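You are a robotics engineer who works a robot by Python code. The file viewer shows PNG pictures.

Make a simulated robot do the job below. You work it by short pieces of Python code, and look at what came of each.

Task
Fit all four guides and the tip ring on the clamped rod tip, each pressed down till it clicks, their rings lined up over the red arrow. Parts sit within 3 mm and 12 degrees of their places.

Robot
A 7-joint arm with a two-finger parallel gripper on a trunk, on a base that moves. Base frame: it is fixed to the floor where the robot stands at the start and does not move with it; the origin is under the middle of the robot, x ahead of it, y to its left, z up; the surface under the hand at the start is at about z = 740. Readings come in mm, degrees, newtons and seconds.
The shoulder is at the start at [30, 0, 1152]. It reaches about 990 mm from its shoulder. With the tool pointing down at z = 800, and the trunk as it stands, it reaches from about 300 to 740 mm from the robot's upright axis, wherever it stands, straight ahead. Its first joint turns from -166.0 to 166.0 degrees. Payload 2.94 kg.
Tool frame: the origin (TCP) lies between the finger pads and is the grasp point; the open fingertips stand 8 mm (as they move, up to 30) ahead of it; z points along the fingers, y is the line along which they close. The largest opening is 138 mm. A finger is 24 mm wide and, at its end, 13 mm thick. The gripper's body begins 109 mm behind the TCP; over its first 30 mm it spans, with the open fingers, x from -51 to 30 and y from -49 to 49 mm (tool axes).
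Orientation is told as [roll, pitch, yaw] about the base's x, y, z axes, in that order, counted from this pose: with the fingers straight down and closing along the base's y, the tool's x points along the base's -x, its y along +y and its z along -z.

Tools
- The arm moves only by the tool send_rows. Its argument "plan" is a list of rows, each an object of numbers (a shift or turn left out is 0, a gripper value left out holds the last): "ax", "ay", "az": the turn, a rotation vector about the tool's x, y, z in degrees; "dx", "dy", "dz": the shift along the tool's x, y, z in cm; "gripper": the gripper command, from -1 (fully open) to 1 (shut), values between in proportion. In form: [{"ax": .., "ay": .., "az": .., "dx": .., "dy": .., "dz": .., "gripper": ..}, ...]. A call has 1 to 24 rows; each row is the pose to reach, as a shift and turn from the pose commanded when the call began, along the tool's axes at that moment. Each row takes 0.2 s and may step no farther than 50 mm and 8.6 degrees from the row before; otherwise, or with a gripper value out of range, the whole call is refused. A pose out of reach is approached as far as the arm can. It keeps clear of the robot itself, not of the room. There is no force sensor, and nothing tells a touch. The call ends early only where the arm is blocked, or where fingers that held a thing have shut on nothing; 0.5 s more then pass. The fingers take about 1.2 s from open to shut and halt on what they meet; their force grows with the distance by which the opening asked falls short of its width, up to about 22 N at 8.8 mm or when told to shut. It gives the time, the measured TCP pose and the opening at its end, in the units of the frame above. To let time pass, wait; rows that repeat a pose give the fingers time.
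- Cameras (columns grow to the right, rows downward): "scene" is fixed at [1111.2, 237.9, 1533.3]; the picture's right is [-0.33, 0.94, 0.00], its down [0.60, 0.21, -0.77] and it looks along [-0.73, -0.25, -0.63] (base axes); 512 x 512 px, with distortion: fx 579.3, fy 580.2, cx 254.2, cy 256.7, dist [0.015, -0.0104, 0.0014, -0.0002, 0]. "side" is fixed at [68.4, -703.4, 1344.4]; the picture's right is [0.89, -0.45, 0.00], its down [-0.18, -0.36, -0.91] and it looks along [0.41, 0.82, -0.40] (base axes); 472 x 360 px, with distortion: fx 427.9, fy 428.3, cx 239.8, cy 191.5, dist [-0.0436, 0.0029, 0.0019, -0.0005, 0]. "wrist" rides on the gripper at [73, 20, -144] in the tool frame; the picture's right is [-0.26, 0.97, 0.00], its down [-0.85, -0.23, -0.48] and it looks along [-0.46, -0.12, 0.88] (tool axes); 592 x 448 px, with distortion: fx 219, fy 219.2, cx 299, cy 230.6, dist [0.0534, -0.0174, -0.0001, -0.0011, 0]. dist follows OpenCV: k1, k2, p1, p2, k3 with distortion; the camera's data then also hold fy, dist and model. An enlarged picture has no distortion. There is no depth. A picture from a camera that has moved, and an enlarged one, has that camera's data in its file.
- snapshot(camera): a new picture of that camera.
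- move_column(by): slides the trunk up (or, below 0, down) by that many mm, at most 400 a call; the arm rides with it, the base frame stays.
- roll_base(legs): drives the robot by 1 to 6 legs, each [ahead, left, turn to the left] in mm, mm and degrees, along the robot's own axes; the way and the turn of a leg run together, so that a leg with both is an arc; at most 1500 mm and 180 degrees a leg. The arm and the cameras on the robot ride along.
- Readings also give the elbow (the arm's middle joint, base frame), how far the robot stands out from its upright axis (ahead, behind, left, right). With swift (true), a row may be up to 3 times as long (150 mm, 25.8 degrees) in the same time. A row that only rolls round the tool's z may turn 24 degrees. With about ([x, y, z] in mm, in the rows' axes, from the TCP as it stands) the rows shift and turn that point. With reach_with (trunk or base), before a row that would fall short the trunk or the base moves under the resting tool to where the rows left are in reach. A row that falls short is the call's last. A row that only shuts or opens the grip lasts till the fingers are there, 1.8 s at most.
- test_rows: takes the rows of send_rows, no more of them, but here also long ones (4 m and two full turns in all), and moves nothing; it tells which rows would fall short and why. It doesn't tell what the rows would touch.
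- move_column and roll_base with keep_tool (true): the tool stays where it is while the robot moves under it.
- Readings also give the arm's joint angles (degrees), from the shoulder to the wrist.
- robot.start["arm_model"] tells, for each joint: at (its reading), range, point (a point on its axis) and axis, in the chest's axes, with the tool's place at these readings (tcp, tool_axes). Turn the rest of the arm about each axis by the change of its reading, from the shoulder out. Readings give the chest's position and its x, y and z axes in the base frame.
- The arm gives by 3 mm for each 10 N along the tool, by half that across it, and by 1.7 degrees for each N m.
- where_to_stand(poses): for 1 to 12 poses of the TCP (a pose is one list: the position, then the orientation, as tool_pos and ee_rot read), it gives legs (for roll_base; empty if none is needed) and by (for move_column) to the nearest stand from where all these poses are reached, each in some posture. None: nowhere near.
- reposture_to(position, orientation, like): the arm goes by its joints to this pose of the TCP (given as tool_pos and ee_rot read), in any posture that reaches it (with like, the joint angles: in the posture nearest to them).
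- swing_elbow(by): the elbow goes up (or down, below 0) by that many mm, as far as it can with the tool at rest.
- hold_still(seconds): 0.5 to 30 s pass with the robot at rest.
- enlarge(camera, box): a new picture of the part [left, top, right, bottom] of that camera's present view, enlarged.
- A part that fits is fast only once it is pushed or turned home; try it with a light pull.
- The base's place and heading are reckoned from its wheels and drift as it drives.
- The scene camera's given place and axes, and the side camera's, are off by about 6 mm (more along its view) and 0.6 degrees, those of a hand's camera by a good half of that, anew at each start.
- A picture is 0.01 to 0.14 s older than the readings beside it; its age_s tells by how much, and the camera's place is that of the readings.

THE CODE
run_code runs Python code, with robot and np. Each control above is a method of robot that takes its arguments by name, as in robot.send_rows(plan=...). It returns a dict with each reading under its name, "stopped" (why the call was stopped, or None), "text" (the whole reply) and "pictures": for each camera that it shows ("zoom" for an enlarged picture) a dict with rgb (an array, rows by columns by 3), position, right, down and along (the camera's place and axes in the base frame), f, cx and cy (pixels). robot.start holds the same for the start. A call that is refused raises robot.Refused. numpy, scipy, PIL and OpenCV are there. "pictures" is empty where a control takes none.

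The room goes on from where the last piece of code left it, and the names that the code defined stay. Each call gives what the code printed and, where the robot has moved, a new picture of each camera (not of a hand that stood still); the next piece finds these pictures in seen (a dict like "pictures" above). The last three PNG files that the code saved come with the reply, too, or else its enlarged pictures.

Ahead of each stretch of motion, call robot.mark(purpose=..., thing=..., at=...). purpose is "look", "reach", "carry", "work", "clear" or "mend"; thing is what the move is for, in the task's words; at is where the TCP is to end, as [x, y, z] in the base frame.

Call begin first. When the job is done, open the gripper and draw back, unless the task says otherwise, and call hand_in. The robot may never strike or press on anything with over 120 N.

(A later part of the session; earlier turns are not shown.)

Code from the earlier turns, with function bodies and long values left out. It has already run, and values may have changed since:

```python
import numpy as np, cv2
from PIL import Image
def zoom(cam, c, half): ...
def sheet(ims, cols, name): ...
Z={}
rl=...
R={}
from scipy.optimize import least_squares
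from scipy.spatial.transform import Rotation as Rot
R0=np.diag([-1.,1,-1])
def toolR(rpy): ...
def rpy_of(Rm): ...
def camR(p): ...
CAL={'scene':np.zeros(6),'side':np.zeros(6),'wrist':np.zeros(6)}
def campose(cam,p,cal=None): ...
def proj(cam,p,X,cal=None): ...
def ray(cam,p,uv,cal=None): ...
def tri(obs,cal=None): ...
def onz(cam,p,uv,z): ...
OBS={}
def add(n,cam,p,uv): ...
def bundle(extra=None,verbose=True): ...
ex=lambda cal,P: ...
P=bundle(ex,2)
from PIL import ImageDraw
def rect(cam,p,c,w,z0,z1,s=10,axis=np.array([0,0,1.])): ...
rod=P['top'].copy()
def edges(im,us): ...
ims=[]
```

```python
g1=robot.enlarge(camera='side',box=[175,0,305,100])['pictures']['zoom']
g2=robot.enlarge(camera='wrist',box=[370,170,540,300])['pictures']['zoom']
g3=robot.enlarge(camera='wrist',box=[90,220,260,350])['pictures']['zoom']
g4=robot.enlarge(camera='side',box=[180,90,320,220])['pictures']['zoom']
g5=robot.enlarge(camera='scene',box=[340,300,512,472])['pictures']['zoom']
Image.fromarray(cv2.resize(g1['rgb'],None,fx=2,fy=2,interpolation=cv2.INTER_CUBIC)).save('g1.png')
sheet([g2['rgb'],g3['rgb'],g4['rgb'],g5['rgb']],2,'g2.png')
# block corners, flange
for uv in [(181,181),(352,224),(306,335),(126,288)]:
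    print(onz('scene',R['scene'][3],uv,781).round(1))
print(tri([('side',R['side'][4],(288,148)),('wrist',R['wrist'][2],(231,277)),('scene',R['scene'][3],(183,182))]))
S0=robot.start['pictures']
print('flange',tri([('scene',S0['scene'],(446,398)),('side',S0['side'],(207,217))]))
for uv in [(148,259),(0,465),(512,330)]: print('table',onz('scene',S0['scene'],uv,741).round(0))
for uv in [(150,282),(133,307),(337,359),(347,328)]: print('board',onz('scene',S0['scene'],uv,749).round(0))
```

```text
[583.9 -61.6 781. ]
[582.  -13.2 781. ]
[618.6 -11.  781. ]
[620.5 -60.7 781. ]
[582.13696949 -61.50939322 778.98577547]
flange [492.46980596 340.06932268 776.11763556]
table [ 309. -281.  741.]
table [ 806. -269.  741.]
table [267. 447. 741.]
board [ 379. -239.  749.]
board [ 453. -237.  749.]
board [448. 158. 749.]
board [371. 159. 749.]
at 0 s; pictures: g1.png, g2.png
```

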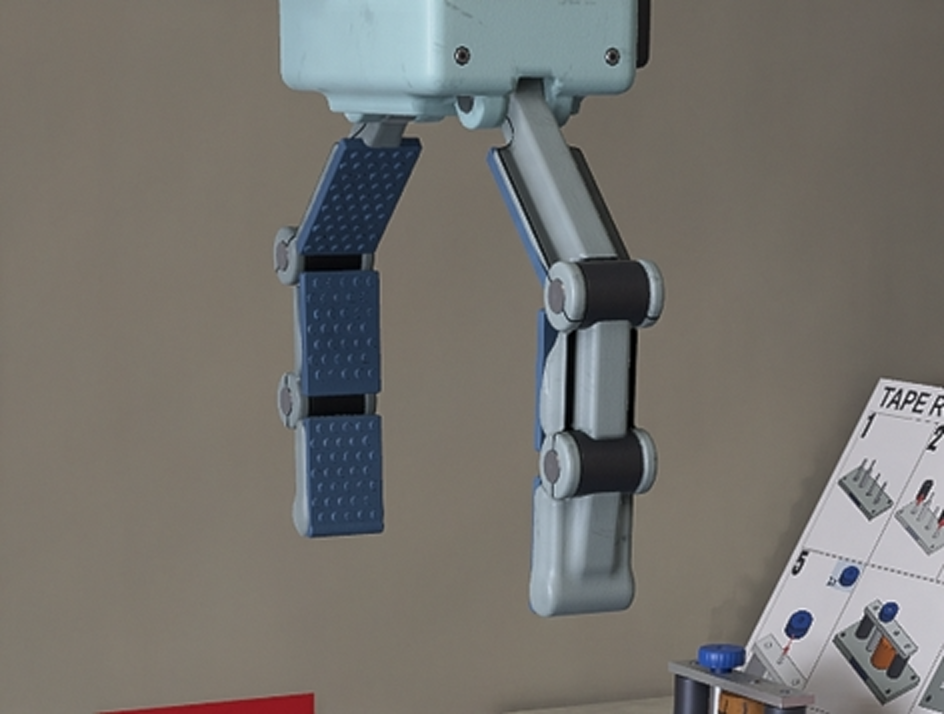

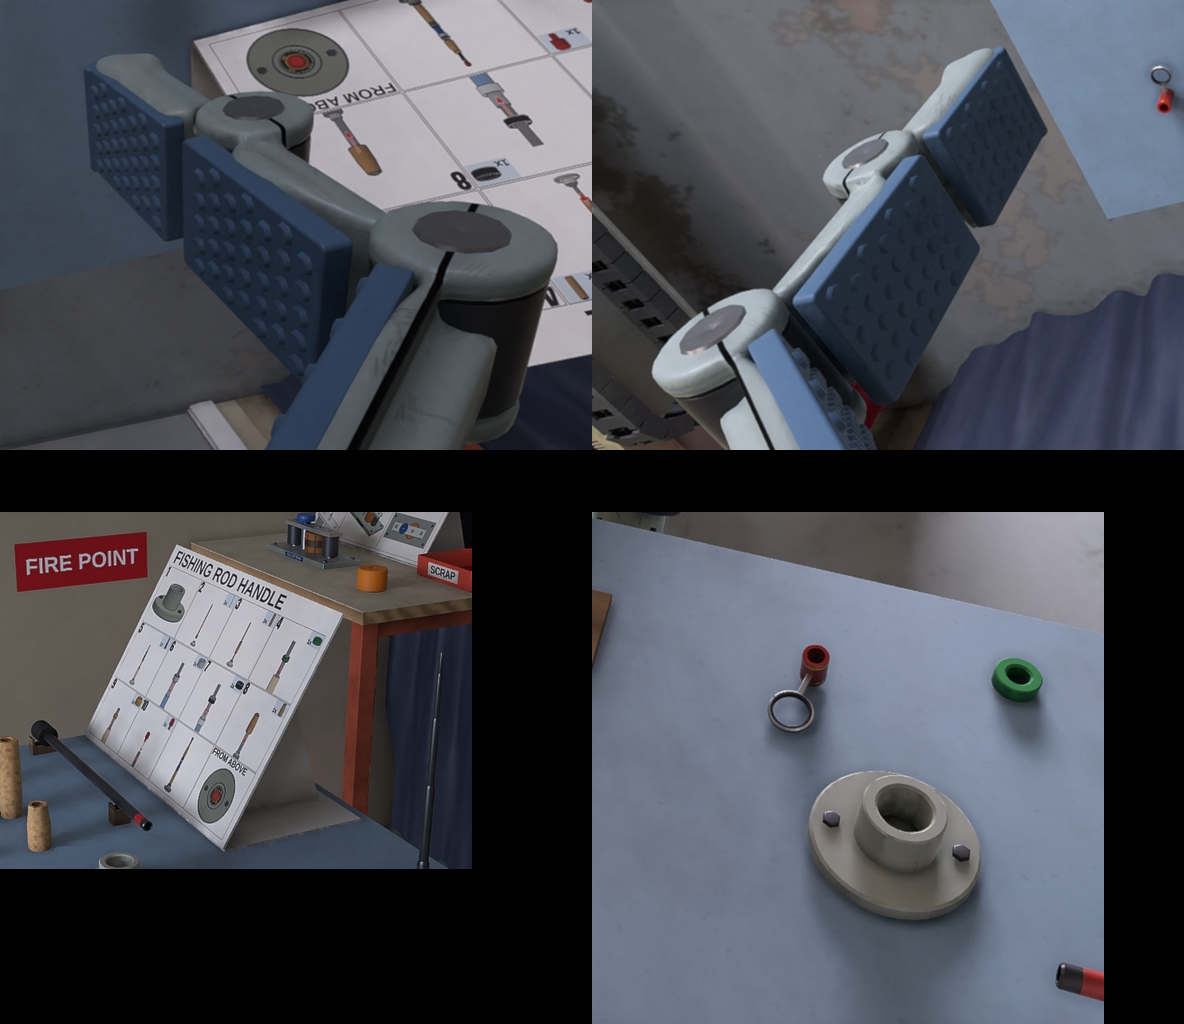

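```python
def unit(v): v=np.array(v,float); return v/np.linalg.norm(v)
DIM={'C':dict(ro=7.6,ri=5.1,rr=33.6,R=13.0),'E':dict(ro=6.6,ri=4.1,rr=28.0,R=10.5),'D':dict(ro=5.7,ri=3.2,rr=22.9,R=8.3),'A':dict(ro=4.9,ri=2.4,rr=18.9,R=6.8),'B':dict(ro=4.2,ri=1.7,rr=11.9,R=5.3)}
def frame(axis,ringdir):
    z=unit(axis); x=unit(ringdir-z*(ringdir@z)); return np.array([x,np.cross(z,x),z]).T
def redness(im):
    f=im.astype(float)+8; return (f[...,0]-0.5*(f[...,1]+f[...,2]))/f.sum(-1)
def sil_points(cam,p,top,axis,ro,zr=(-18.5,-5.5),win=1.2,sides=(-1,1),mode='col'):
    im,us,zs,u=rect(cam,p,top,ro+3,zr[0],zr[1],s=20,axis=axis)
    if mode=='red': g=cv2.GaussianBlur(redness(im),(0,0),2); d=abs(np.gradient(g,axis=1))
    else: g=cv2.GaussianBlur(im.astype(float),(0,0),2); d=np.linalg.norm(np.gradient(g,axis=1),axis=2)
    out=[]
    for i in range(4,len(zs)-3,8):
        for s in sides:
            m=np.where(abs(us-s*ro)<win)[0]; j=m[np.argmax(d[i,m])]
            X=top+us[j]*u+zs[i]*axis
            out.append((cam,p,proj(cam,p,X)[0],s))
    return out
def sil_res(pts,top,axis,ro,cal=None):
    r=[]
    for cam,p,uv,s in pts:
        o,d=ray(cam,p,uv,cal); n=unit(np.cross(d,axis)); r.append((o-top)@n-s*ro)
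    return np.array(r)
PART={}
for k in 'CEDAB':
    top=P[k+'t']; d=P[k+'r']-top; h=unit([d[0],d[1],0]); t={'C':14.3,'A':25.5}.get(k,0)
    ax=np.cos(np.radians(t))*np.array([0,0,1.])+np.sin(np.radians(t))*h
    if k in 'CAE':
        pts=sum([sil_points(c,Z[k,c],top,ax,DIM[k]['ro']) for c in ['scene','side','wrist']],[])
        f=lambda v: sil_res(pts,top+[v[0],v[1],0],unit(ax+[v[2],v[3],0]),DIM[k]['ro']+v[4])
        s=least_squares(f,np.zeros(5),loss='soft_l1',f_scale=.05); a2=unit(ax+[s.x[2],s.x[3],0])
        print(k,s.x.round(3),'tilt',np.degrees(np.arccos(a2[2])).round(2),'dir',np.degrees(np.arctan2(a2[1],a2[0])).round(1),np.std(s.fun).round(2))
        if k!='E': ax=a2
    PART[k]=(top,frame(ax,d)); print(k,(PART[k][1].T@d).round(2))
def circ(c,r,n=48): a=np.linspace(0,2*np.pi,n); return np.array(c)+r*np.stack([np.cos(a),np.sin(a),0*a],1)
def part_lines(k,top,F):
    D=DIM[k]; L=[circ([0,0,0],D['ri'] if k!='B' else 3.1),circ([0,0,-.7 if k!='B' else -8],D['ro']),circ([0,0,-23.3],D['ro']),circ([D['rr'],0,-12],D['R']),np.array([[0,0,0],[0,0,-24.]])]
    return [top+l@F.T for l in L]
def draw(cam,p,lines,col=(0,255,0),im=None,sc=1):
    if im is None: im=cv2.resize(p['rgb'],None,fx=sc,fy=sc,interpolation=cv2.INTER_CUBIC)
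    im=np.ascontiguousarray(im)
    for l in lines:
        uv=(proj(cam,p,l)+.5)*sc-.5
        cv2.polylines(im,[np.round(uv*16).astype(np.int32)],False,col,1,cv2.LINE_AA,4)
    return im
def pad_lines(pos,Rm,w,tip):
    return [np.array(pos)+np.array([[-12,s*w/2,tip],[12,s*w/2,tip],[12,s*w/2,tip-36],[-12,s*w/2,tip-36],[-12,s*w/2,tip]])@Rm.T for s in(-1,1)]
st=robot.start; pl=pad_lines(st['tool_pos'],toolR(st['ee_rot']),137.8,8)
sheet([draw('side',g1,pl),draw('wrist',g2,pl),draw('wrist',g3,pl)]+[draw(c,Z[k,c],part_lines(k,*PART[k])) for k in 'CA' for c in ['scene','side','wrist']],3,'o.png')
w=S0['wrist']; Rt=toolR(st['ee_rot']); print(Rt.T@(w['position']-st['tool_pos']), (Rt.T@camR(w)).T)
```

```text
C [ 0.214  0.1    0.007  0.009 -0.054] tilt 14.59 dir -12.0 0.29
C [ 33.74   0.   -10.38]
E [ 0.059 -0.066  0.016  0.008 -0.117] tilt 1.0 dir 27.2 0.33
E [ 28.04  -0.   -10.42]
D [ 22.89  -0.   -10.48]
A [-0.633 -1.327 -0.069 -0.008 -0.017] tilt 21.83 dir 3.8 0.81
A [ 18.15  -0.   -11.73]
B [ 11.86   0.   -10.42]
[  72.73322504   18.97308554 -142.5       ] [[-0.26114904  0.96529716 -0.00160398]
 [-0.84864526 -0.23038154 -0.47615708]
 [-0.4600026  -0.12298675  0.87935878]]
at 0 s; pictures: o.png
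```

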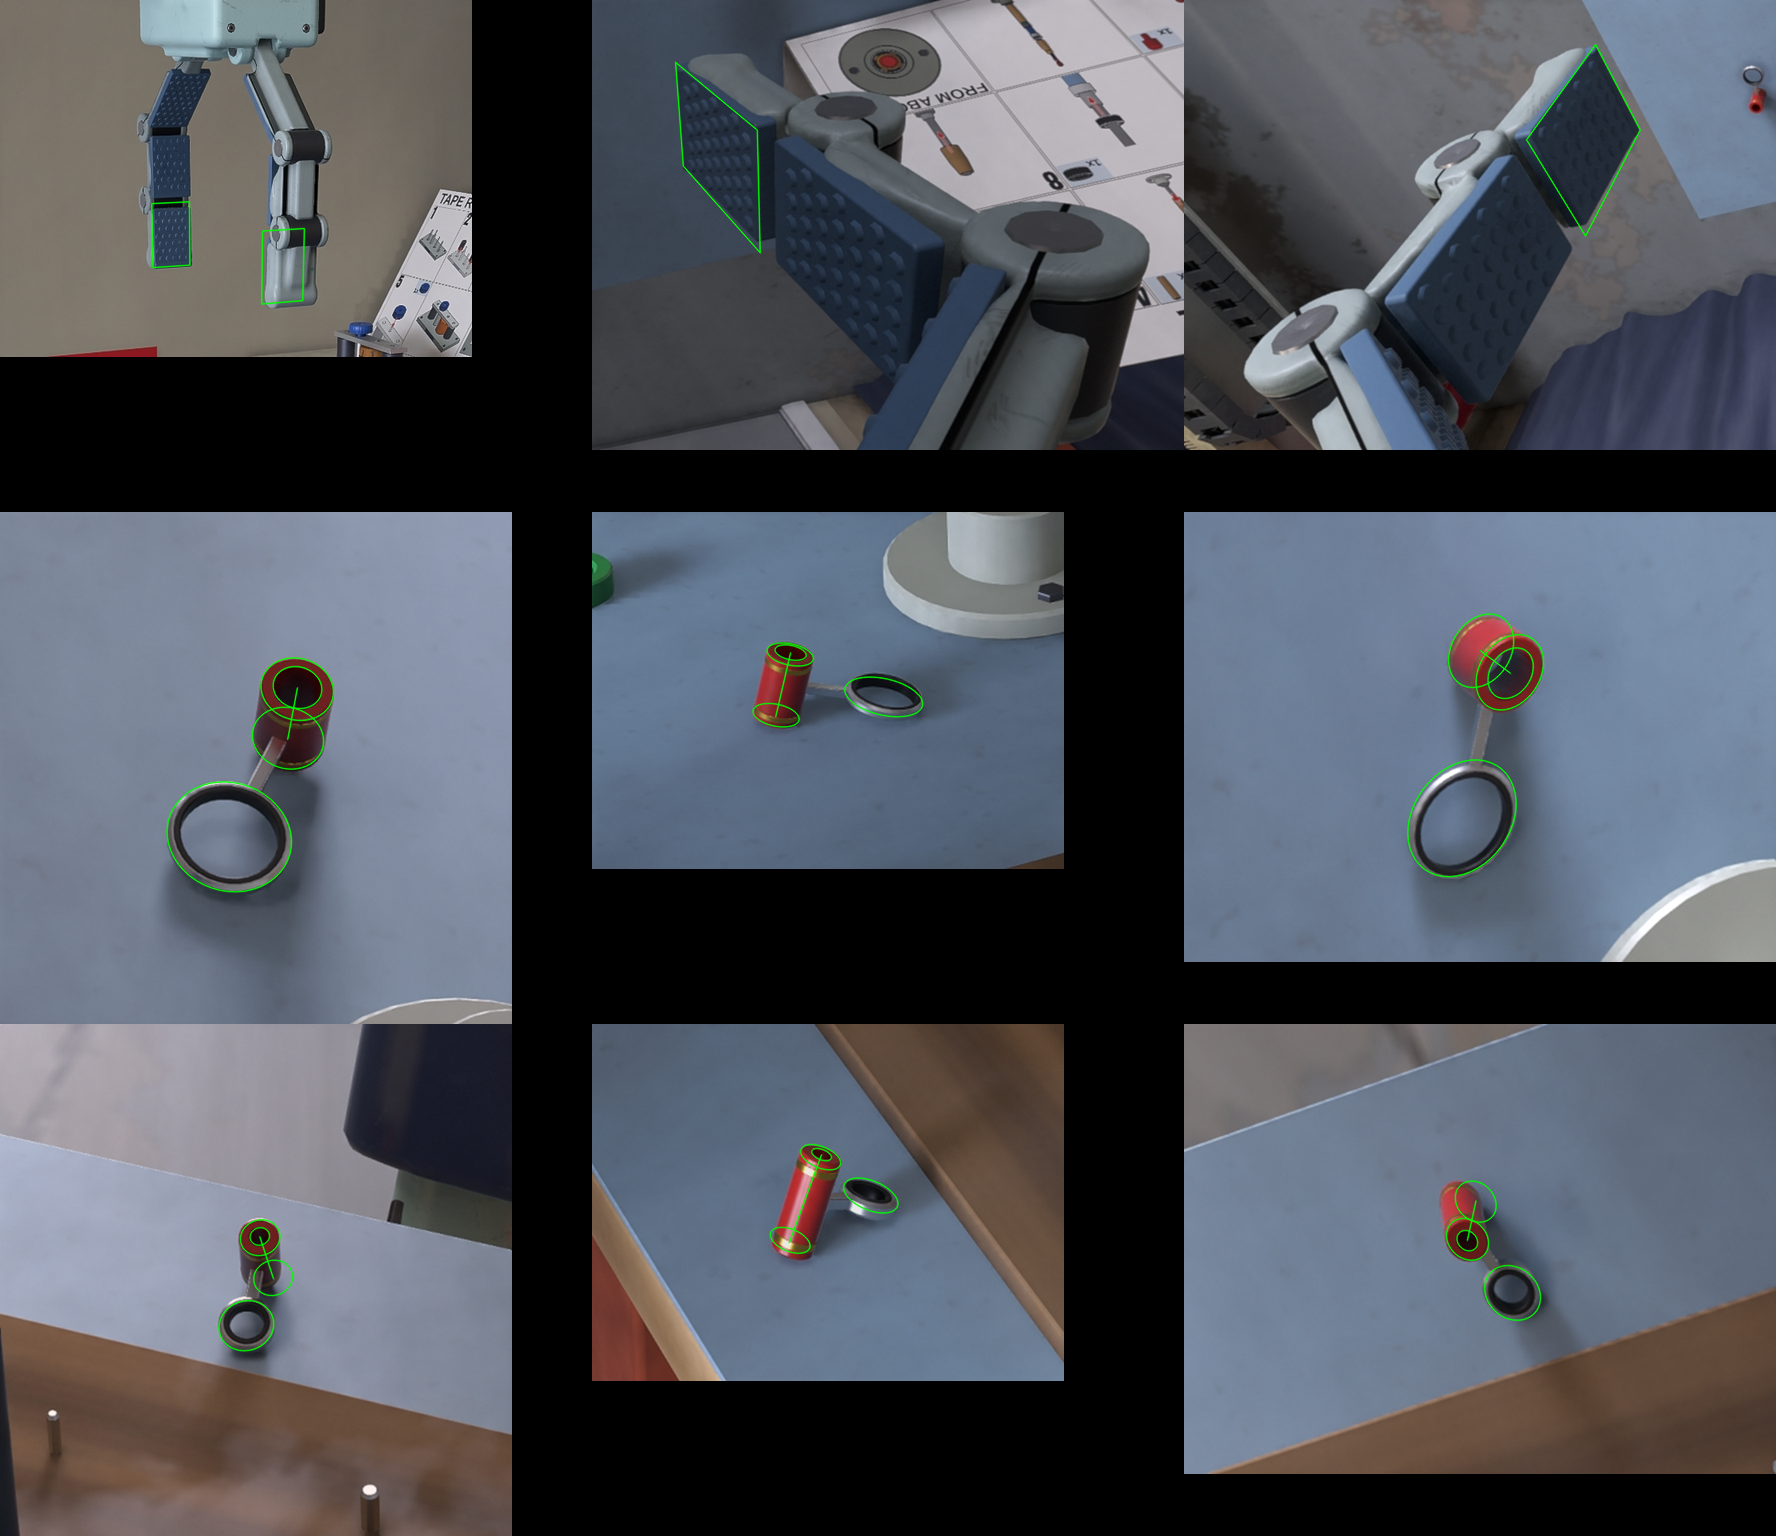

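```python
CMD=[np.array(st['tool_pos'],float),toolR(st['ee_rot'])]
LOG=[]; LAST=[st]; GW=[138.]
def gval(w): return float(np.clip(1-2*w/138,-1,1))
def rows_from(poses,ws=None):
    p0,Rc=CMD; rows=[]
    for i,(p,Rm) in enumerate(poses):
        d=Rc.T@(p-p0)/10; a=Rot.from_matrix(Rc.T@Rm).as_rotvec(degrees=True)
        r=dict(dx=float(d[0]),dy=float(d[1]),dz=float(d[2]),ax=float(a[0]),ay=float(a[1]),az=float(a[2]))
        if ws is not None and ws[i] is not None: r['gripper']=gval(ws[i])
        rows.append(r)
    return rows
def steps(poses):
    q=[tuple(CMD)]+list(poses)
    return np.array([[np.linalg.norm(b[0]-a[0]),np.degrees(Rot.from_matrix(a[1].T@b[1]).magnitude())] for a,b in zip(q[:-1],q[1:])])
def send(poses,ws=None,quiet=False):
    r=robot.send_rows(plan=rows_from(poses,ws))
    CMD[0],CMD[1]=np.array(poses[-1][0]),np.array(poses[-1][1]); LAST[0]=r
    e=np.array(r['tool_pos'])-CMD[0]; ea=Rot.from_matrix(toolR(r['ee_rot'])@CMD[1].T).as_rotvec(degrees=True)
    LOG.append((CMD[0].copy(),CMD[1].copy(),{k:v for k,v in r.items() if k!='pictures'}))
    print('t',r['t'],'stopped',r['stopped'],'pos',r['tool_pos'],'rot',r['ee_rot'],'w',r['width'],'err',e.round(2),ea.round(2),'q',r['joint angles'],'elbow',r['elbow'],'chest',r['chest position'])
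    if r['stopped']: print(r['text'])
    return r
def rot_path(Ra,Rb,twist_sign=None):
    za,zb=Ra[:,2],Rb[:,2]; c=np.cross(za,zb); sw=(c/np.linalg.norm(c)*np.arctan2(np.linalg.norm(c),za@zb)) if np.linalg.norm(c)>1e-9 else np.zeros(3)
    M=(Rot.from_rotvec(sw).as_matrix()@Ra).T@Rb; tw=np.arctan2(M[1,0],M[0,0])
    if twist_sign and np.sign(tw)!=twist_sign: tw+=twist_sign*2*np.pi
    return lambda s: Rot.from_rotvec(sw*s).as_matrix()@Ra@Rot.from_rotvec([0,0,tw*s]).as_matrix()
from scipy.interpolate import BSpline
def path(p1,R1,via=(),vmax=40,wmax=8.3,twist_sign=None,rspan=(0,1),ramp=2.0,start=None,nmin=2):
    p0,Ra=start or CMD
    C=np.array([p0,*via,p1],float); k=min(len(C)-1,2 if len(C)>4 else 3)
    kn=np.r_[[0]*k,np.linspace(0,1,len(C)-k+1),[1]*k]; u=np.linspace(0,1,801); Xs=BSpline(kn,C,k)(u)
    L=np.r_[0,np.cumsum(np.linalg.norm(np.diff(Xs,axis=0),axis=1))]; f=L/L[-1] if L[-1]>1e-6 else u
    rp=rot_path(Ra,R1,twist_sign); rs=np.clip((f-rspan[0])/(rspan[1]-rspan[0]),0,1)
    ang=np.degrees(Rot.from_matrix(rp(0).T@rp(.01)).magnitude())*100
    cost=np.r_[0,np.cumsum(np.maximum(np.maximum(np.diff(L)/vmax,np.diff(rs)*ang/wmax),1e-9))]
    n=nmin
    while True:
        t=np.arange(n)+.5; v=np.minimum(1,np.minimum(t+.2,n-t+.2)/ramp)
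        if v.sum()>=cost[-1]: break
        n+=1
    c=np.cumsum(v)/v.sum()*cost[-1]
    return [(np.array([np.interp(x,cost,Xs[:,j]) for j in range(3)]),rp(np.interp(x,cost,rs))) for x in c]
def grasp_pose(top,F,th=30,a=-2,b=13.5,tip=30,off=0):
    F=F@Rot.from_euler('z',off,degrees=True).as_matrix()
    t=np.radians(th); x,y,z=F.T
    tz=-(np.cos(t)*z+np.sin(t)*x); tx=np.cos(t)*x-np.sin(t)*z
    Rm=np.array([tx,np.cross(tz,tx),tz]).T
    return top+a*x-b*z-tip*tz,Rm
gp,gR=grasp_pose(*PART['C']); print(gp,rpy_of(gR))
pre=gp-40*gR[:,2]
pl=path(pre,gR,via=[pre-120*gR[:,2]+[-30,0,40]])
print(len(pl),steps(pl).max(0))
for p,Rm in pl[::3]: print(p.round(0),rpy_of(Rm).round(0),(p-272*Rm[:,2]).round(0))
print(robot.test_rows(plan=rows_from(pl))['text'])
```

```text
[408.08070226 277.6704407  774.35378389] [  0.724135   -44.5817969  165.55798209]
23 [22.28857882  8.02949024]
[ 449.   62. 1216.] [0. 1. 3.] [ 452.   62. 1488.]
[ 455.   97. 1163.] [ 4.  5. 25.] [ 486.   89. 1433.]
[ 460.  132. 1106.] [11.  6. 49.] [ 520.  118. 1371.]
[ 464.  166. 1049.] [19.  2. 72.] [ 551.  145. 1306.]
[465. 198. 990.] [24. -8. 93.] [ 578.  171. 1236.]
[462. 228. 930.] [ 25. -20. 113.] [ 601.  195. 1162.]
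[454. 253. 869.] [ 19. -34. 135.] [ 617.  214. 1084.]
[438. 270. 810.] [  3. -44. 162.] [ 622.  226. 1006.]
every row is in reach
at 0 s; pictures: scene, wrist, side
```

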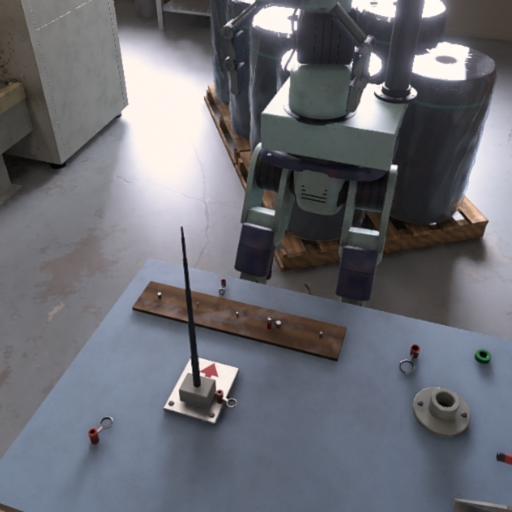

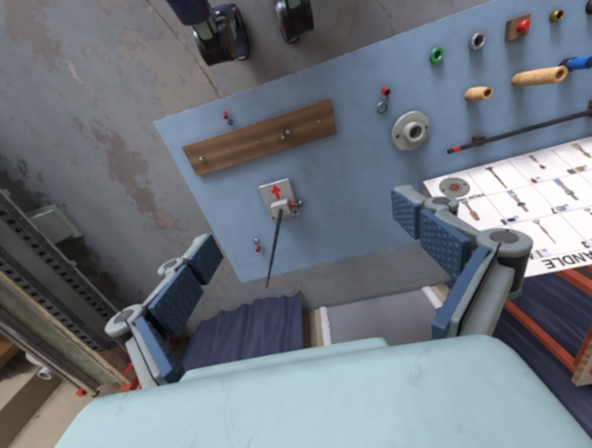

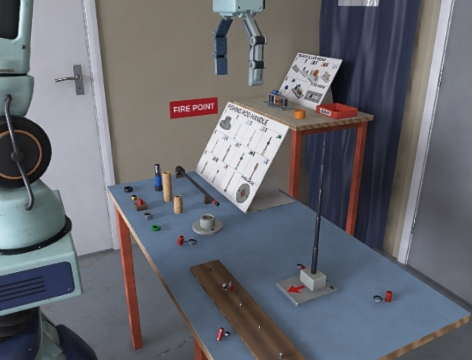

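```python
b1=onz('side',S0['side'],(246,212),741); print('poster corner',b1)
assert b1[1]>340
robot.mark(purpose='reach',thing='largest guide',at=gp.round(1).tolist())
n=len(pl); r=send(pl,[max(34,138-(i+1)*8) for i in range(n)])
def zat(cam,X,half):
    p=robot.snapshot(camera=cam)['pictures'][cam]; uv=proj(cam,p,X)[0]
    H,W=p['rgb'].shape[:2]; hy=half*H/W
    return zoom(cam,(np.clip(uv[0],half,W-half),np.clip(uv[1],hy,H-hy)),half)
def meas(r=None):
    r=r or LAST[0]; return np.array(r['tool_pos']),toolR(r['ee_rot'])
zc={c:zat(c,P['Ct']+[15,-4,0],{'wrist':50,'scene':42,'side':38}[c]) for c in CAL}
L=part_lines('C',*PART['C'])+pad_lines(*meas(),r['width'],30)
sheet([zc[c]['rgb'] for c in zc]+[draw(c,zc[c],L) for c in zc],3,'o.png')
w=zc['wrist']; p_,Rt=meas(); print(Rt.T@(w['position']-p_), (Rt.T@camR(w)).T)
```

```text
poster corner [643.30437391 380.53667229 741.        ]
t 5.1 stopped None pos [434.5, 271.4, 803.1] rot [0.6, -44.9, 165.6] w 33.9 err [-0.89  0.24  0.26] [ 0.16  0.29 -0.05] q [-6.3, 79.0, 30.5, 58.4, -4.7, 83.8, -140.2] elbow [385.7, 55.0, 1191.6] chest [0.6, 0.6, 1152.2]
[  74.84583993   18.86561352 -144.55946483] [[-0.26008012  0.96558697 -0.00038013]
 [-0.84916939 -0.22891049 -0.47593207]
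 [-0.45964082 -0.12345768  0.87948196]]
at 5 s; pictures: scene, wrist, side, o.png
```

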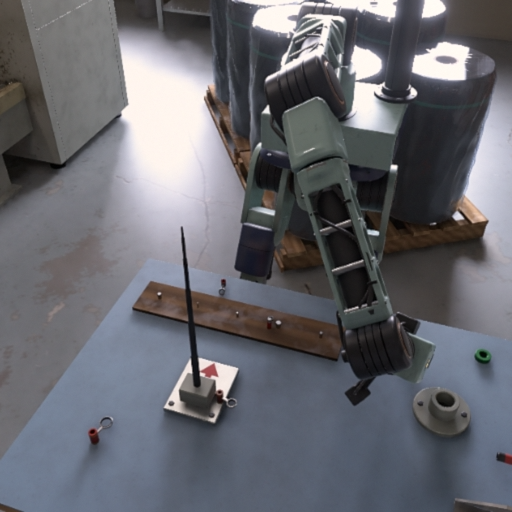

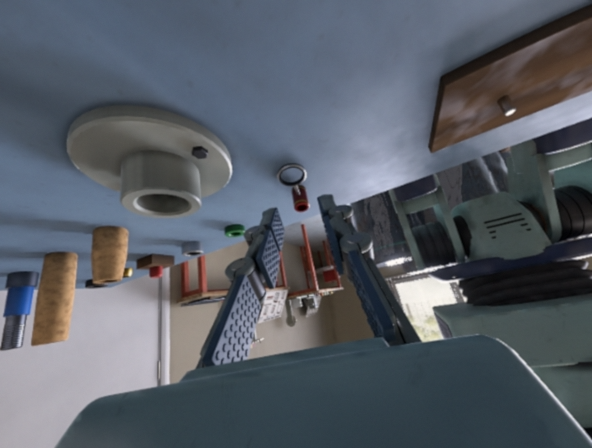

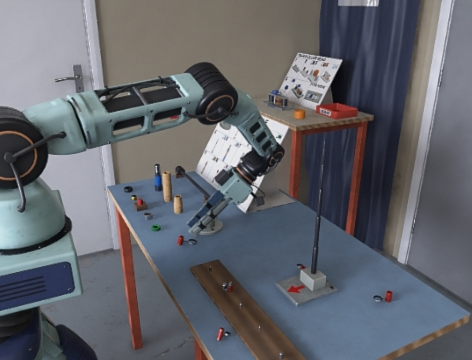

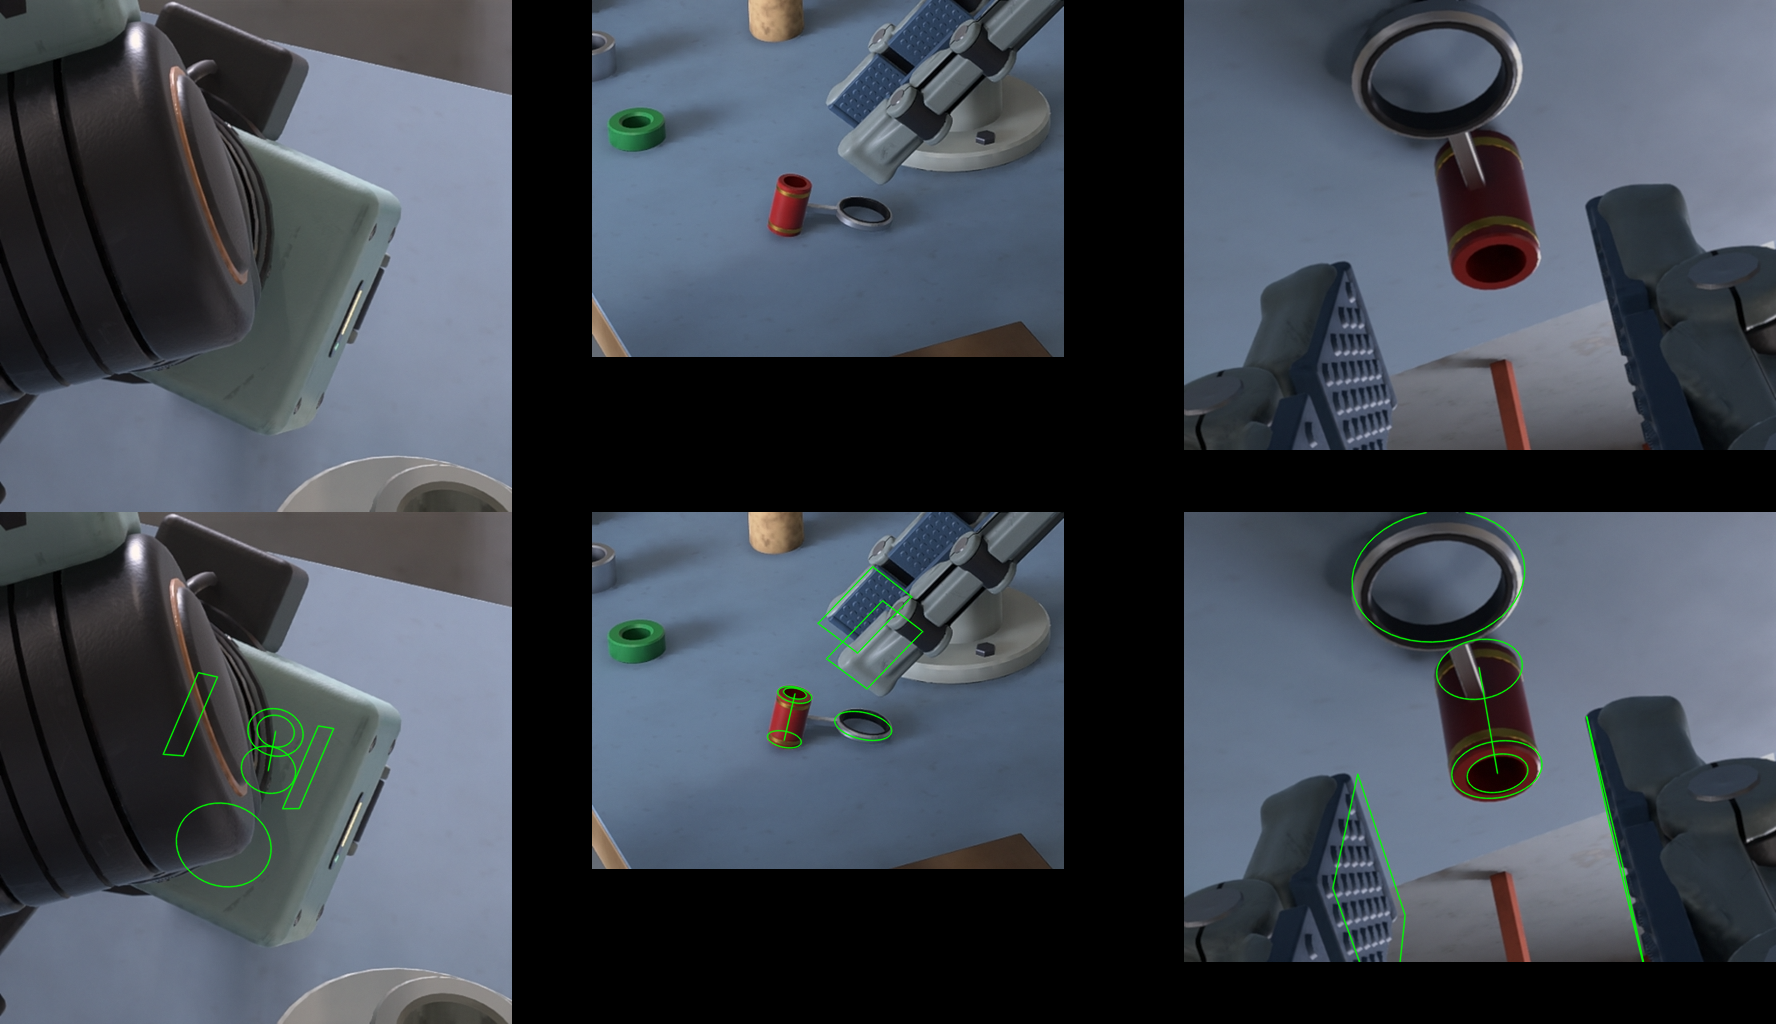

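```python
h1=robot.enlarge(camera='wrist',box=[210,160,390,296])['pictures']['zoom']
h2=robot.enlarge(camera='side',box=[170,130,310,255])['pictures']['zoom']
h3=robot.enlarge(camera='scene',box=[320,290,460,430])['pictures']['zoom']
up=lambda im,s=2: cv2.resize(im,None,fx=s,fy=s,interpolation=cv2.INTER_CUBIC)
Image.fromarray(up(h1['rgb'])).save('a.png')
sheet([up(h2['rgb']),h3['rgb']],2,'b.png')
Image.fromarray(up(zc['side']['rgb'],3)).save('c.png')
print(h1['position'],zc['wrist']['position'],seen['wrist']['position'],r['pictures']['wrist']['position'] if r['pictures'] else None)
print(robot.snapshot(camera='wrist')['text'])
```

```text
[580.5 216.  852.8] [580.5 216.  852.8] [580.5 216.  852.8] None
taken
at 5 s; pictures: a.png, b.png, c.png
```

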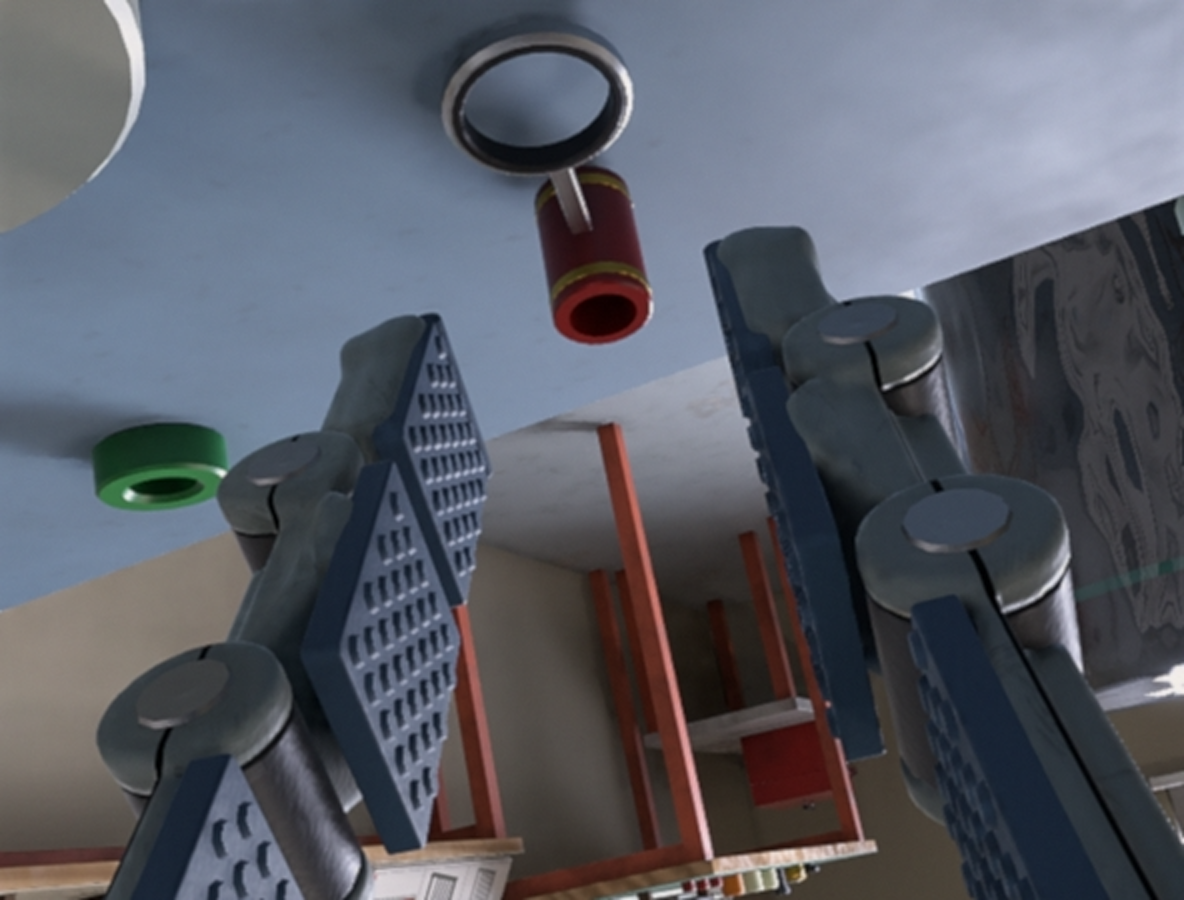

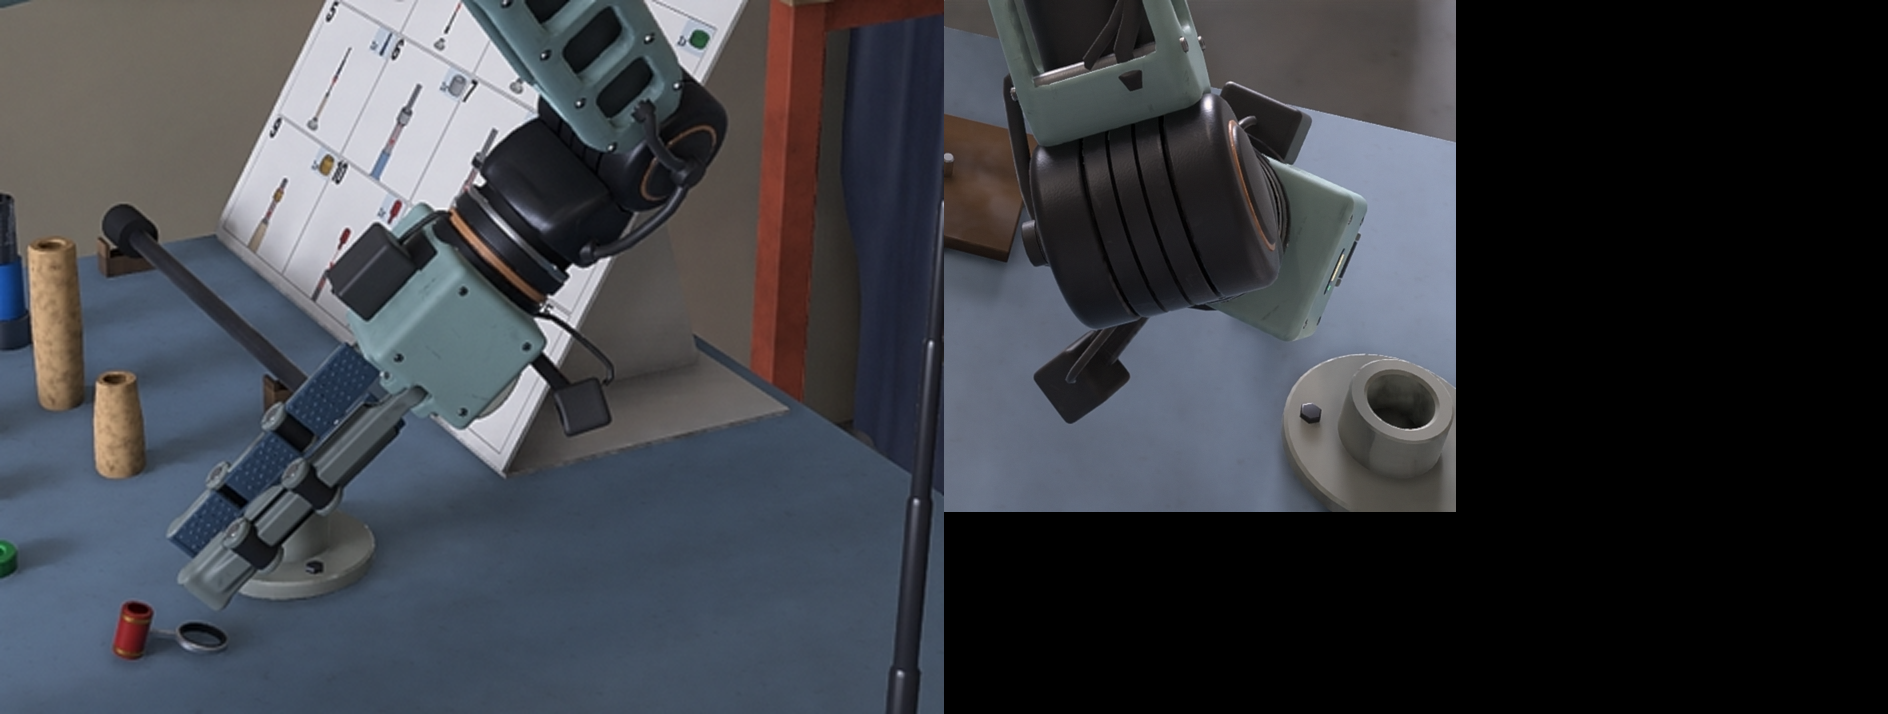

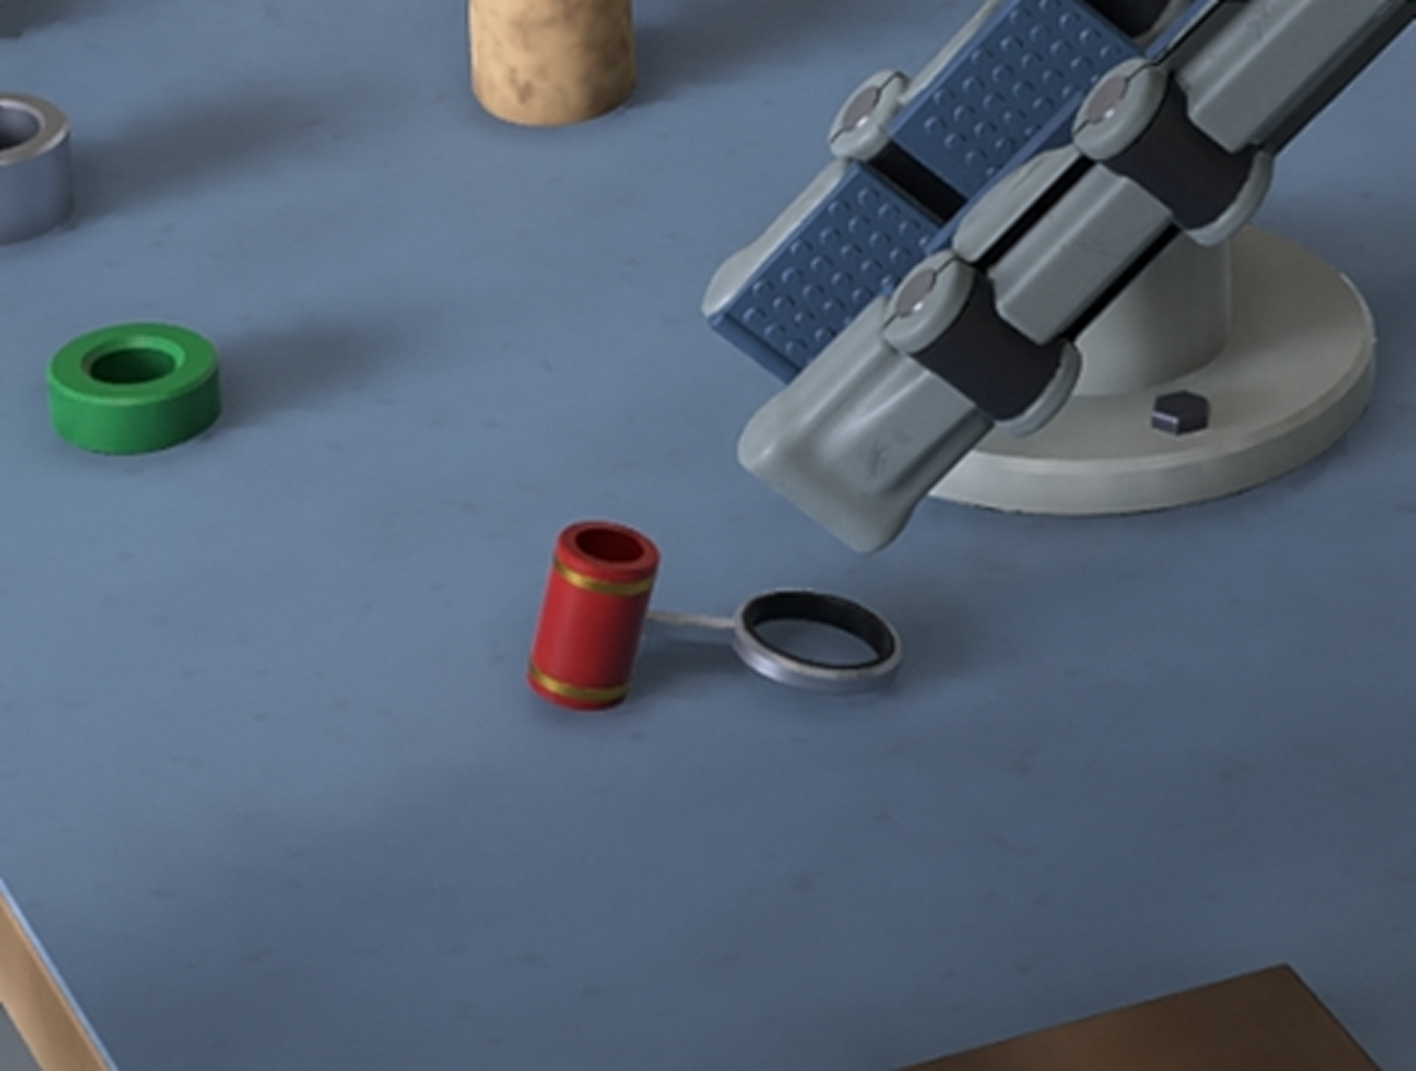

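```python
MOUNT_P=np.array([73.3,19.7,-143.9])
_r=unit([-0.2605,0.9655,0]); _a=unit([-0.4597,-0.1240,0.8794]); _a=unit(_a-_r*(_a@_r)); MOUNT_R=np.array([_r,np.cross(_a,_r),_a]).T
STOPS={}
def est_pose(r,wp,cmd=None):
    Rs=[toolR(r['ee_rot']),camR(wp)@MOUNT_R.T]; Rm=Rot.from_matrix(Rs).mean().as_matrix()
    ps=[np.array(r['tool_pos']),np.array(wp.get('pos0',wp['position']))-Rm@MOUNT_P]
    return np.mean(ps,0),Rm
def newstop(name,r,wp):
    p,Rm=est_pose(r,wp); STOPS[name]=dict(p=p,R=Rm,w=r['width'],d=np.zeros(6),z=-8.,dw=0.); return name
def stop_pose(n,d=None):
    s=STOPS[n]; d=s['d'] if d is None else d
    return s['p']+d[:3],Rot.from_rotvec(np.radians(d[3:6])).as_matrix()@s['R']
def campose(cam,p,cal=None):
    cal=cal or CAL; c=cal[cam]
    if cam=='wrist' and 'stop' in p:
        tp,tR=stop_pose(p['stop'],cal.get(('stop',p['stop']))); o=tp+tR@MOUNT_P; M=tR@MOUNT_R
    else:
        if '_M' not in p: p['_M']=camR(p)
        o=np.array(p['position']); M=p['_M']
    return o+M@c[:3], M@Rot.from_rotvec(np.radians(c[3:6])).as_matrix()
newstop('s0',st,S0['wrist']); newstop('s1',r,h1)
for p in [g2,g3,S0['wrist']]+R['wrist']+[Z[k,'wrist'] for k in 'ABCDE']: p['stop']='s0'
h1['stop']='s1'; zc['wrist']['stop']='s1'
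ds=lambda uv,s: (np.array(uv,float)+.5)/s-.5
HOBS=[]  # stop, cam, pic, uv, joint(0 distal,1 middle), sx, sy
for a in [('s0','wrist',g2,(252,108),0,1,1),('s0','wrist',g2,(461,229),1,1,1),('s0','wrist',g3,(274,154),0,1,-1),('s0','wrist',g3,(120,329),1,1,-1),
 ('s0','side',g1,ds((285,403),2),0,1,1),('s0','side',g1,ds((282,256),2),1,1,1),('s0','side',g1,ds((551,466),2),0,1,-1),('s0','side',g1,ds((560,295),2),1,1,-1),
 ('s1','wrist',h1,ds((857,322),2),0,1,1),('s1','wrist',h1,ds((956,518),2),1,1,1),('s1','wrist',h1,ds((283,461),2),0,1,-1),('s1','wrist',h1,ds((181,692),2),1,1,-1),
 ('s1','side',zc['side'],ds((915,292),3),0,-1,1),('s1','side',zc['side'],ds((1106,98),3),1,-1,1),('s1','side',zc['side'],ds((860,108),3),0,-1,-1)]: HOBS.append(a)
add('Ct','wrist',zc['wrist'],(311.5,263)); add('Cr','wrist',zc['wrist'],(254,80))
add('green','side',zc['side'],ds((133,360),3)); add('green','wrist',h1,ds((163,487),2)); add('green','scene',g5,(426,161))
HP=np.array([14.,9,15,10,42])
def hinge(hp,w,z,j,sx,sy): return np.array([sx*hp[2*j],sy*(w/2+hp[2*j+1]),z-j*hp[4]])
def bundle(verbose=1):
    global HP
    names=[n for n in OBS if len(OBS[n])>1]; sn=list(STOPS); X0=np.array([tri(OBS[n]) for n in names]); k=23+8*len(sn)
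    def unpack(v):
        cal={'scene':v[:6],'side':v[6:12],'wrist':v[12:18]}
        for i,n in enumerate(sn): cal['stop',n]=v[23+8*i:31+8*i]
        return cal, dict(zip(names,v[k:].reshape(-1,3)))
    def hres(v,cal):
        r=[]
        for s,cam,p,uv,j,sx,sy in HOBS:
            d=cal['stop',s]; tp,tR=stop_pose(s,d); X=tp+tR@hinge(v[18:23],STOPS[s]['w']+d[7],d[6],j,sx,sy)
            r.append((proj(cam,p,X,cal)[0]-uv)/np.hypot(.7,.1*p['f']/np.linalg.norm(X-p['position'])))
        return r
    def res(v):
        cal,P=unpack(v); r=[]
        for n in names:
            for cam,p,uv in OBS[n]:
                r.append((proj(cam,p,P[n],cal)[0]-uv)/np.hypot(.7,.08*p['f']/np.linalg.norm(P[n]-p['position'])))
        r+=hres(v,cal)
        r+=[v[:6]/[5,5,8,.5,.5,.5],v[6:12]/[5,5,8,.5,.5,.5],v[12:18]/[2.5,2.5,3,.3,.3,.3]]
        for n in sn: r.append(cal['stop',n]/[.4,.4,.4,.07,.07,.07,100,.5])
        r.append(ex(cal,P))
        return np.concatenate(r)
    s=least_squares(res,np.r_[CAL['scene'],CAL['side'],CAL['wrist'],HP,np.concatenate([np.r_[STOPS[n]['d'],STOPS[n]['z'],STOPS[n]['dw']] for n in sn]),X0.ravel()],max_nfev=6)
    cal,P=unpack(s.x); HP=s.x[18:23]
    for c in CAL: CAL[c]=cal[c]
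    for n in sn: d=cal['stop',n]; STOPS[n].update(d=d[:6],z=d[6],dw=d[7])
    sd=np.sqrt(np.diag(np.linalg.inv(s.jac.T@s.jac)))
    print('cost',s.cost,len(s.fun)-len(s.x),'HP',HP.round(2))
    for i,c in enumerate(CAL): print(c,cal[c].round(2),sd[6*i:6*i+6].round(2))
    for n in sn: print(n,cal['stop',n].round(2),stop_pose(n)[0].round(2),rpy_of(stop_pose(n)[1]).round(2))
    for i,n in enumerate(names):
        if verbose>1 or n=='top': print(n,P[n].round(1),sd[k+3*i:k+3+3*i].round(1),[tuple((proj(c,p,P[n])[0]-uv).round(1)) for c,p,uv in OBS[n]])
    if verbose>1: print(np.round(hres(s.x,cal),1).tolist())
    return P
P=bundle(2)
tp,tR=stop_pose('s1')
print('tip corner',tR.T@(tri([('side',zc['side'],ds((719,328),3)),('wrist',h1,ds((491,472),2))])-tp))
for uv in [(437,315),(491,472)]:
    o,d=ray('wrist',h1,ds(uv,2)); o=tR.T@(o-tp); d=tR.T@d; print(o+d*(28-o[2])/d[2])
print('cmd',CMD[0],rpy_of(CMD[1]))
# black box on the back of the hand
print('box',tR.T@(tri([('side',h2,ds((378,226),2)),('scene',h3,(1311-944,115))])-tp),tR.T@(tri([('side',h2,ds((388,243),2)),('scene',h3,(1232-944,83))])-tp))
```

```text
cost 22.536538612590462 82 HP [13.18 14.04 13.31 15.26 40.08]
scene [-2.08  0.32 -7.47 -0.71  0.05 -0.11] [1.27 2.34 1.73 0.12 0.08 0.08]
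side [-0.1  -2.7  -1.38  0.35  0.38 -0.23] [1.39 1.62 1.63 0.08 0.09 0.11]
wrist [-1.14  0.1  -4.49  0.1   0.04 -0.  ] [0.23 0.5  1.21 0.12 0.08 0.04]
s0 [ -0.18   0.01  -0.08  -0.02   0.03   0.01 -32.42  -0.02] [ 448.01   57.79 1221.52] [ 0.02  0.02 -0.11]
s1 [  0.16  -0.01   0.05   0.02   0.02   0.02 -10.7    0.02] [435.51 271.58 802.83] [  0.58 -44.92 165.65]
At [340.2 -96.9 765.1] [1.  0.6 1.2] [(0.2, 0.0), (0.1, 0.0), (-0.1, -0.0)]
Ar [352.7 -95.9 747.4] [1.  0.6 1.2] [(0.4, 0.1), (0.1, 0.0), (-0.3, 0.1)]
Bt [416.2  23.4 773.9] [0.9 0.5 1.2] [(0.0, 0.1), (-0.2, -0.1), (-0.2, 0.1)]
peg [408.4  38.4 761.7] [0.9 0.5 1.2] [(0.0, -0.2), (0.3, 0.2), (0.2, -0.1)]
Br [404.3  21.9 763.4] [0.9 0.5 1.2] [(-0.7, 0.1), (-0.6, -0.1), (0.4, 0.1)]
Ct [391.8 282.3 766.9] [0.9 0.4 1.1] [(-0.0, -0.2), (0.1, 0.1), (-0.2, -0.0), (-0.3, 0.0)]
Cr [421.  274.9 748.3] [1.  0.4 1.2] [(0.1, -0.3), (-0.3, -0.1), (0.0, 0.3), (-0.0, -0.3)]
Dt [597.6  -1.  776. ] [0.9 0.6 1.5] [(0.2, -0.2), (0.2, 0.2), (0.1, 0.2)]
Dr [603.2  21.3 765.5] [1.  0.6 1.5] [(0.9, -0.4), (0.8, 0.6), (-0.1, 0.4)]
Et [ 722.4 -158.8  766.2] [1.1 0.8 1.8] [(-0.2, 0.0), (-0.2, -0.0), (0.0, -0.0)]
Er [ 694.7 -153.4  755.7] [1.1 0.8 1.7] [(-0.1, 0.2), (-0.9, 0.3), (-0.3, 0.9)]
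top [ 599.4  -38.9 1098.1] [0.6 0.5 1.5] [(0.0, 0.2), (0.6, -0.9), (-0.1, -0.7)]
atip [528.  -39.8 752.4] [1.  0.6 1.4] [(-0.3, 0.8), (-0.0, -0.4), (-0.4, -0.9)]
a+ [553.9 -21.7 752.3] [1.  0.6 1.4] [(-0.6, 0.1), (0.0, -0.8), (0.1, -0.6)]
a- [554.6 -57.4 752.4] [1.  0.6 1.4] [(0.4, -0.3), (-0.0, -0.4)]
bolt- [628.6 -73.3 754. ] [1.  0.7 1.6] [(0.0, -0.3), (0.3, 0.5), (0.6, -0.0)]
bolt+ [627.4  -3.2 754. ] [1.  0.6 1.6] [(-0.4, -0.3), (0.5, -0.1)]
green [352.5 397.6 751.5] [1.  0.6 1.2] [(0.0, 0.2), (0.5, 0.5), (0.2, 0.9)]
[[-0.1, -0.7], [-0.1, 0.7], [-0.5, -0.3], [-0.2, 0.2], [0.7, -1.1], [-0.4, 0.1], [1.0, 0.6], [-1.9, 1.0], [-0.4, 0.2], [0.5, -0.4], [0.5, 0.7], [0.3, 0.1], [-0.0, 0.1], [0.1, 0.3], [-0.4, -0.3]]
tip corner [-11.22263488 -17.16632177  25.2754765 ]
[ 10.80770828 -18.18769909  28.        ]
[-13.29265637 -18.14195646  28.        ]
cmd [435.3944609  271.15812817 802.841472  ] [  0.724135   -44.5817969  165.55798209]
box [ -48.91188828  -17.49489121 -156.28707611] [ -49.98748804   13.42996678 -157.44581803]
at 5 s; pictures: none, as the robot has not moved
```

```python
def set_part(k,tilt=0,tdir=None):
    top=P[k+'t']; d=P[k+'r']-top; h=unit([d[0],d[1],0]) if tdir is None else np.array([np.cos(np.radians(tdir)),np.sin(np.radians(tdir)),0])
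    ax=np.cos(np.radians(tilt))*np.array([0,0,1.])+np.sin(np.radians(tilt))*h
    PART[k]=(top,frame(ax,d))
set_part('C',14.5,-13)
gp,gR=grasp_pose(*PART['C'],tip=27.5)
off=stop_pose('s1')[0]-CMD[0]; print(off)
pl=path(gp-off,gR,vmax=14); n=len(pl)
r=send(pl+[pl[-1]],list(np.linspace(34,26,n+1)[1:])+[0])
def look(name,X,halves={'wrist':50,'scene':42,'side':38},cams=('wrist','side','scene')):
    z={c:zat(c,X,halves[c]) for c in cams}
    newstop(name,LAST[0],z['wrist']); z['wrist']['stop']=name
    tp,tR=stop_pose(name); print('est-cmd',(tp-CMD[0]).round(2),Rot.from_matrix(tR@CMD[1].T).as_rotvec(degrees=True).round(2))
    return z
z=look('s2',P['Ct']+[10,-3,-10],cams=('wrist','side'))
L=part_lines('C',*PART['C'])
sheet([up(z[c]['rgb'],1.5) for c in z]+[draw(c,z[c],L,sc=1.5) for c in z],2,'o.png')
```

```text
[ 0.11952082  0.42562117 -0.00778659]
t 6.9 stopped None pos [403.8, 278.4, 773.2] rot [0.4, -44.6, 165.8] w 15.5 err [-1.4  -0.12 -0.73] [0.01 0.1  0.1 ] q [-7.0, 78.8, 29.0, 65.3, -3.5, 76.6, -140.6] elbow [388.0, 58.6, 1191.3] chest [0.7, -0.4, 1151.2]
est-cmd [-0.53  0.4  -0.59] [-0.06  0.16  0.08]
at 7 s; pictures: scene, wrist, side, o.png
```

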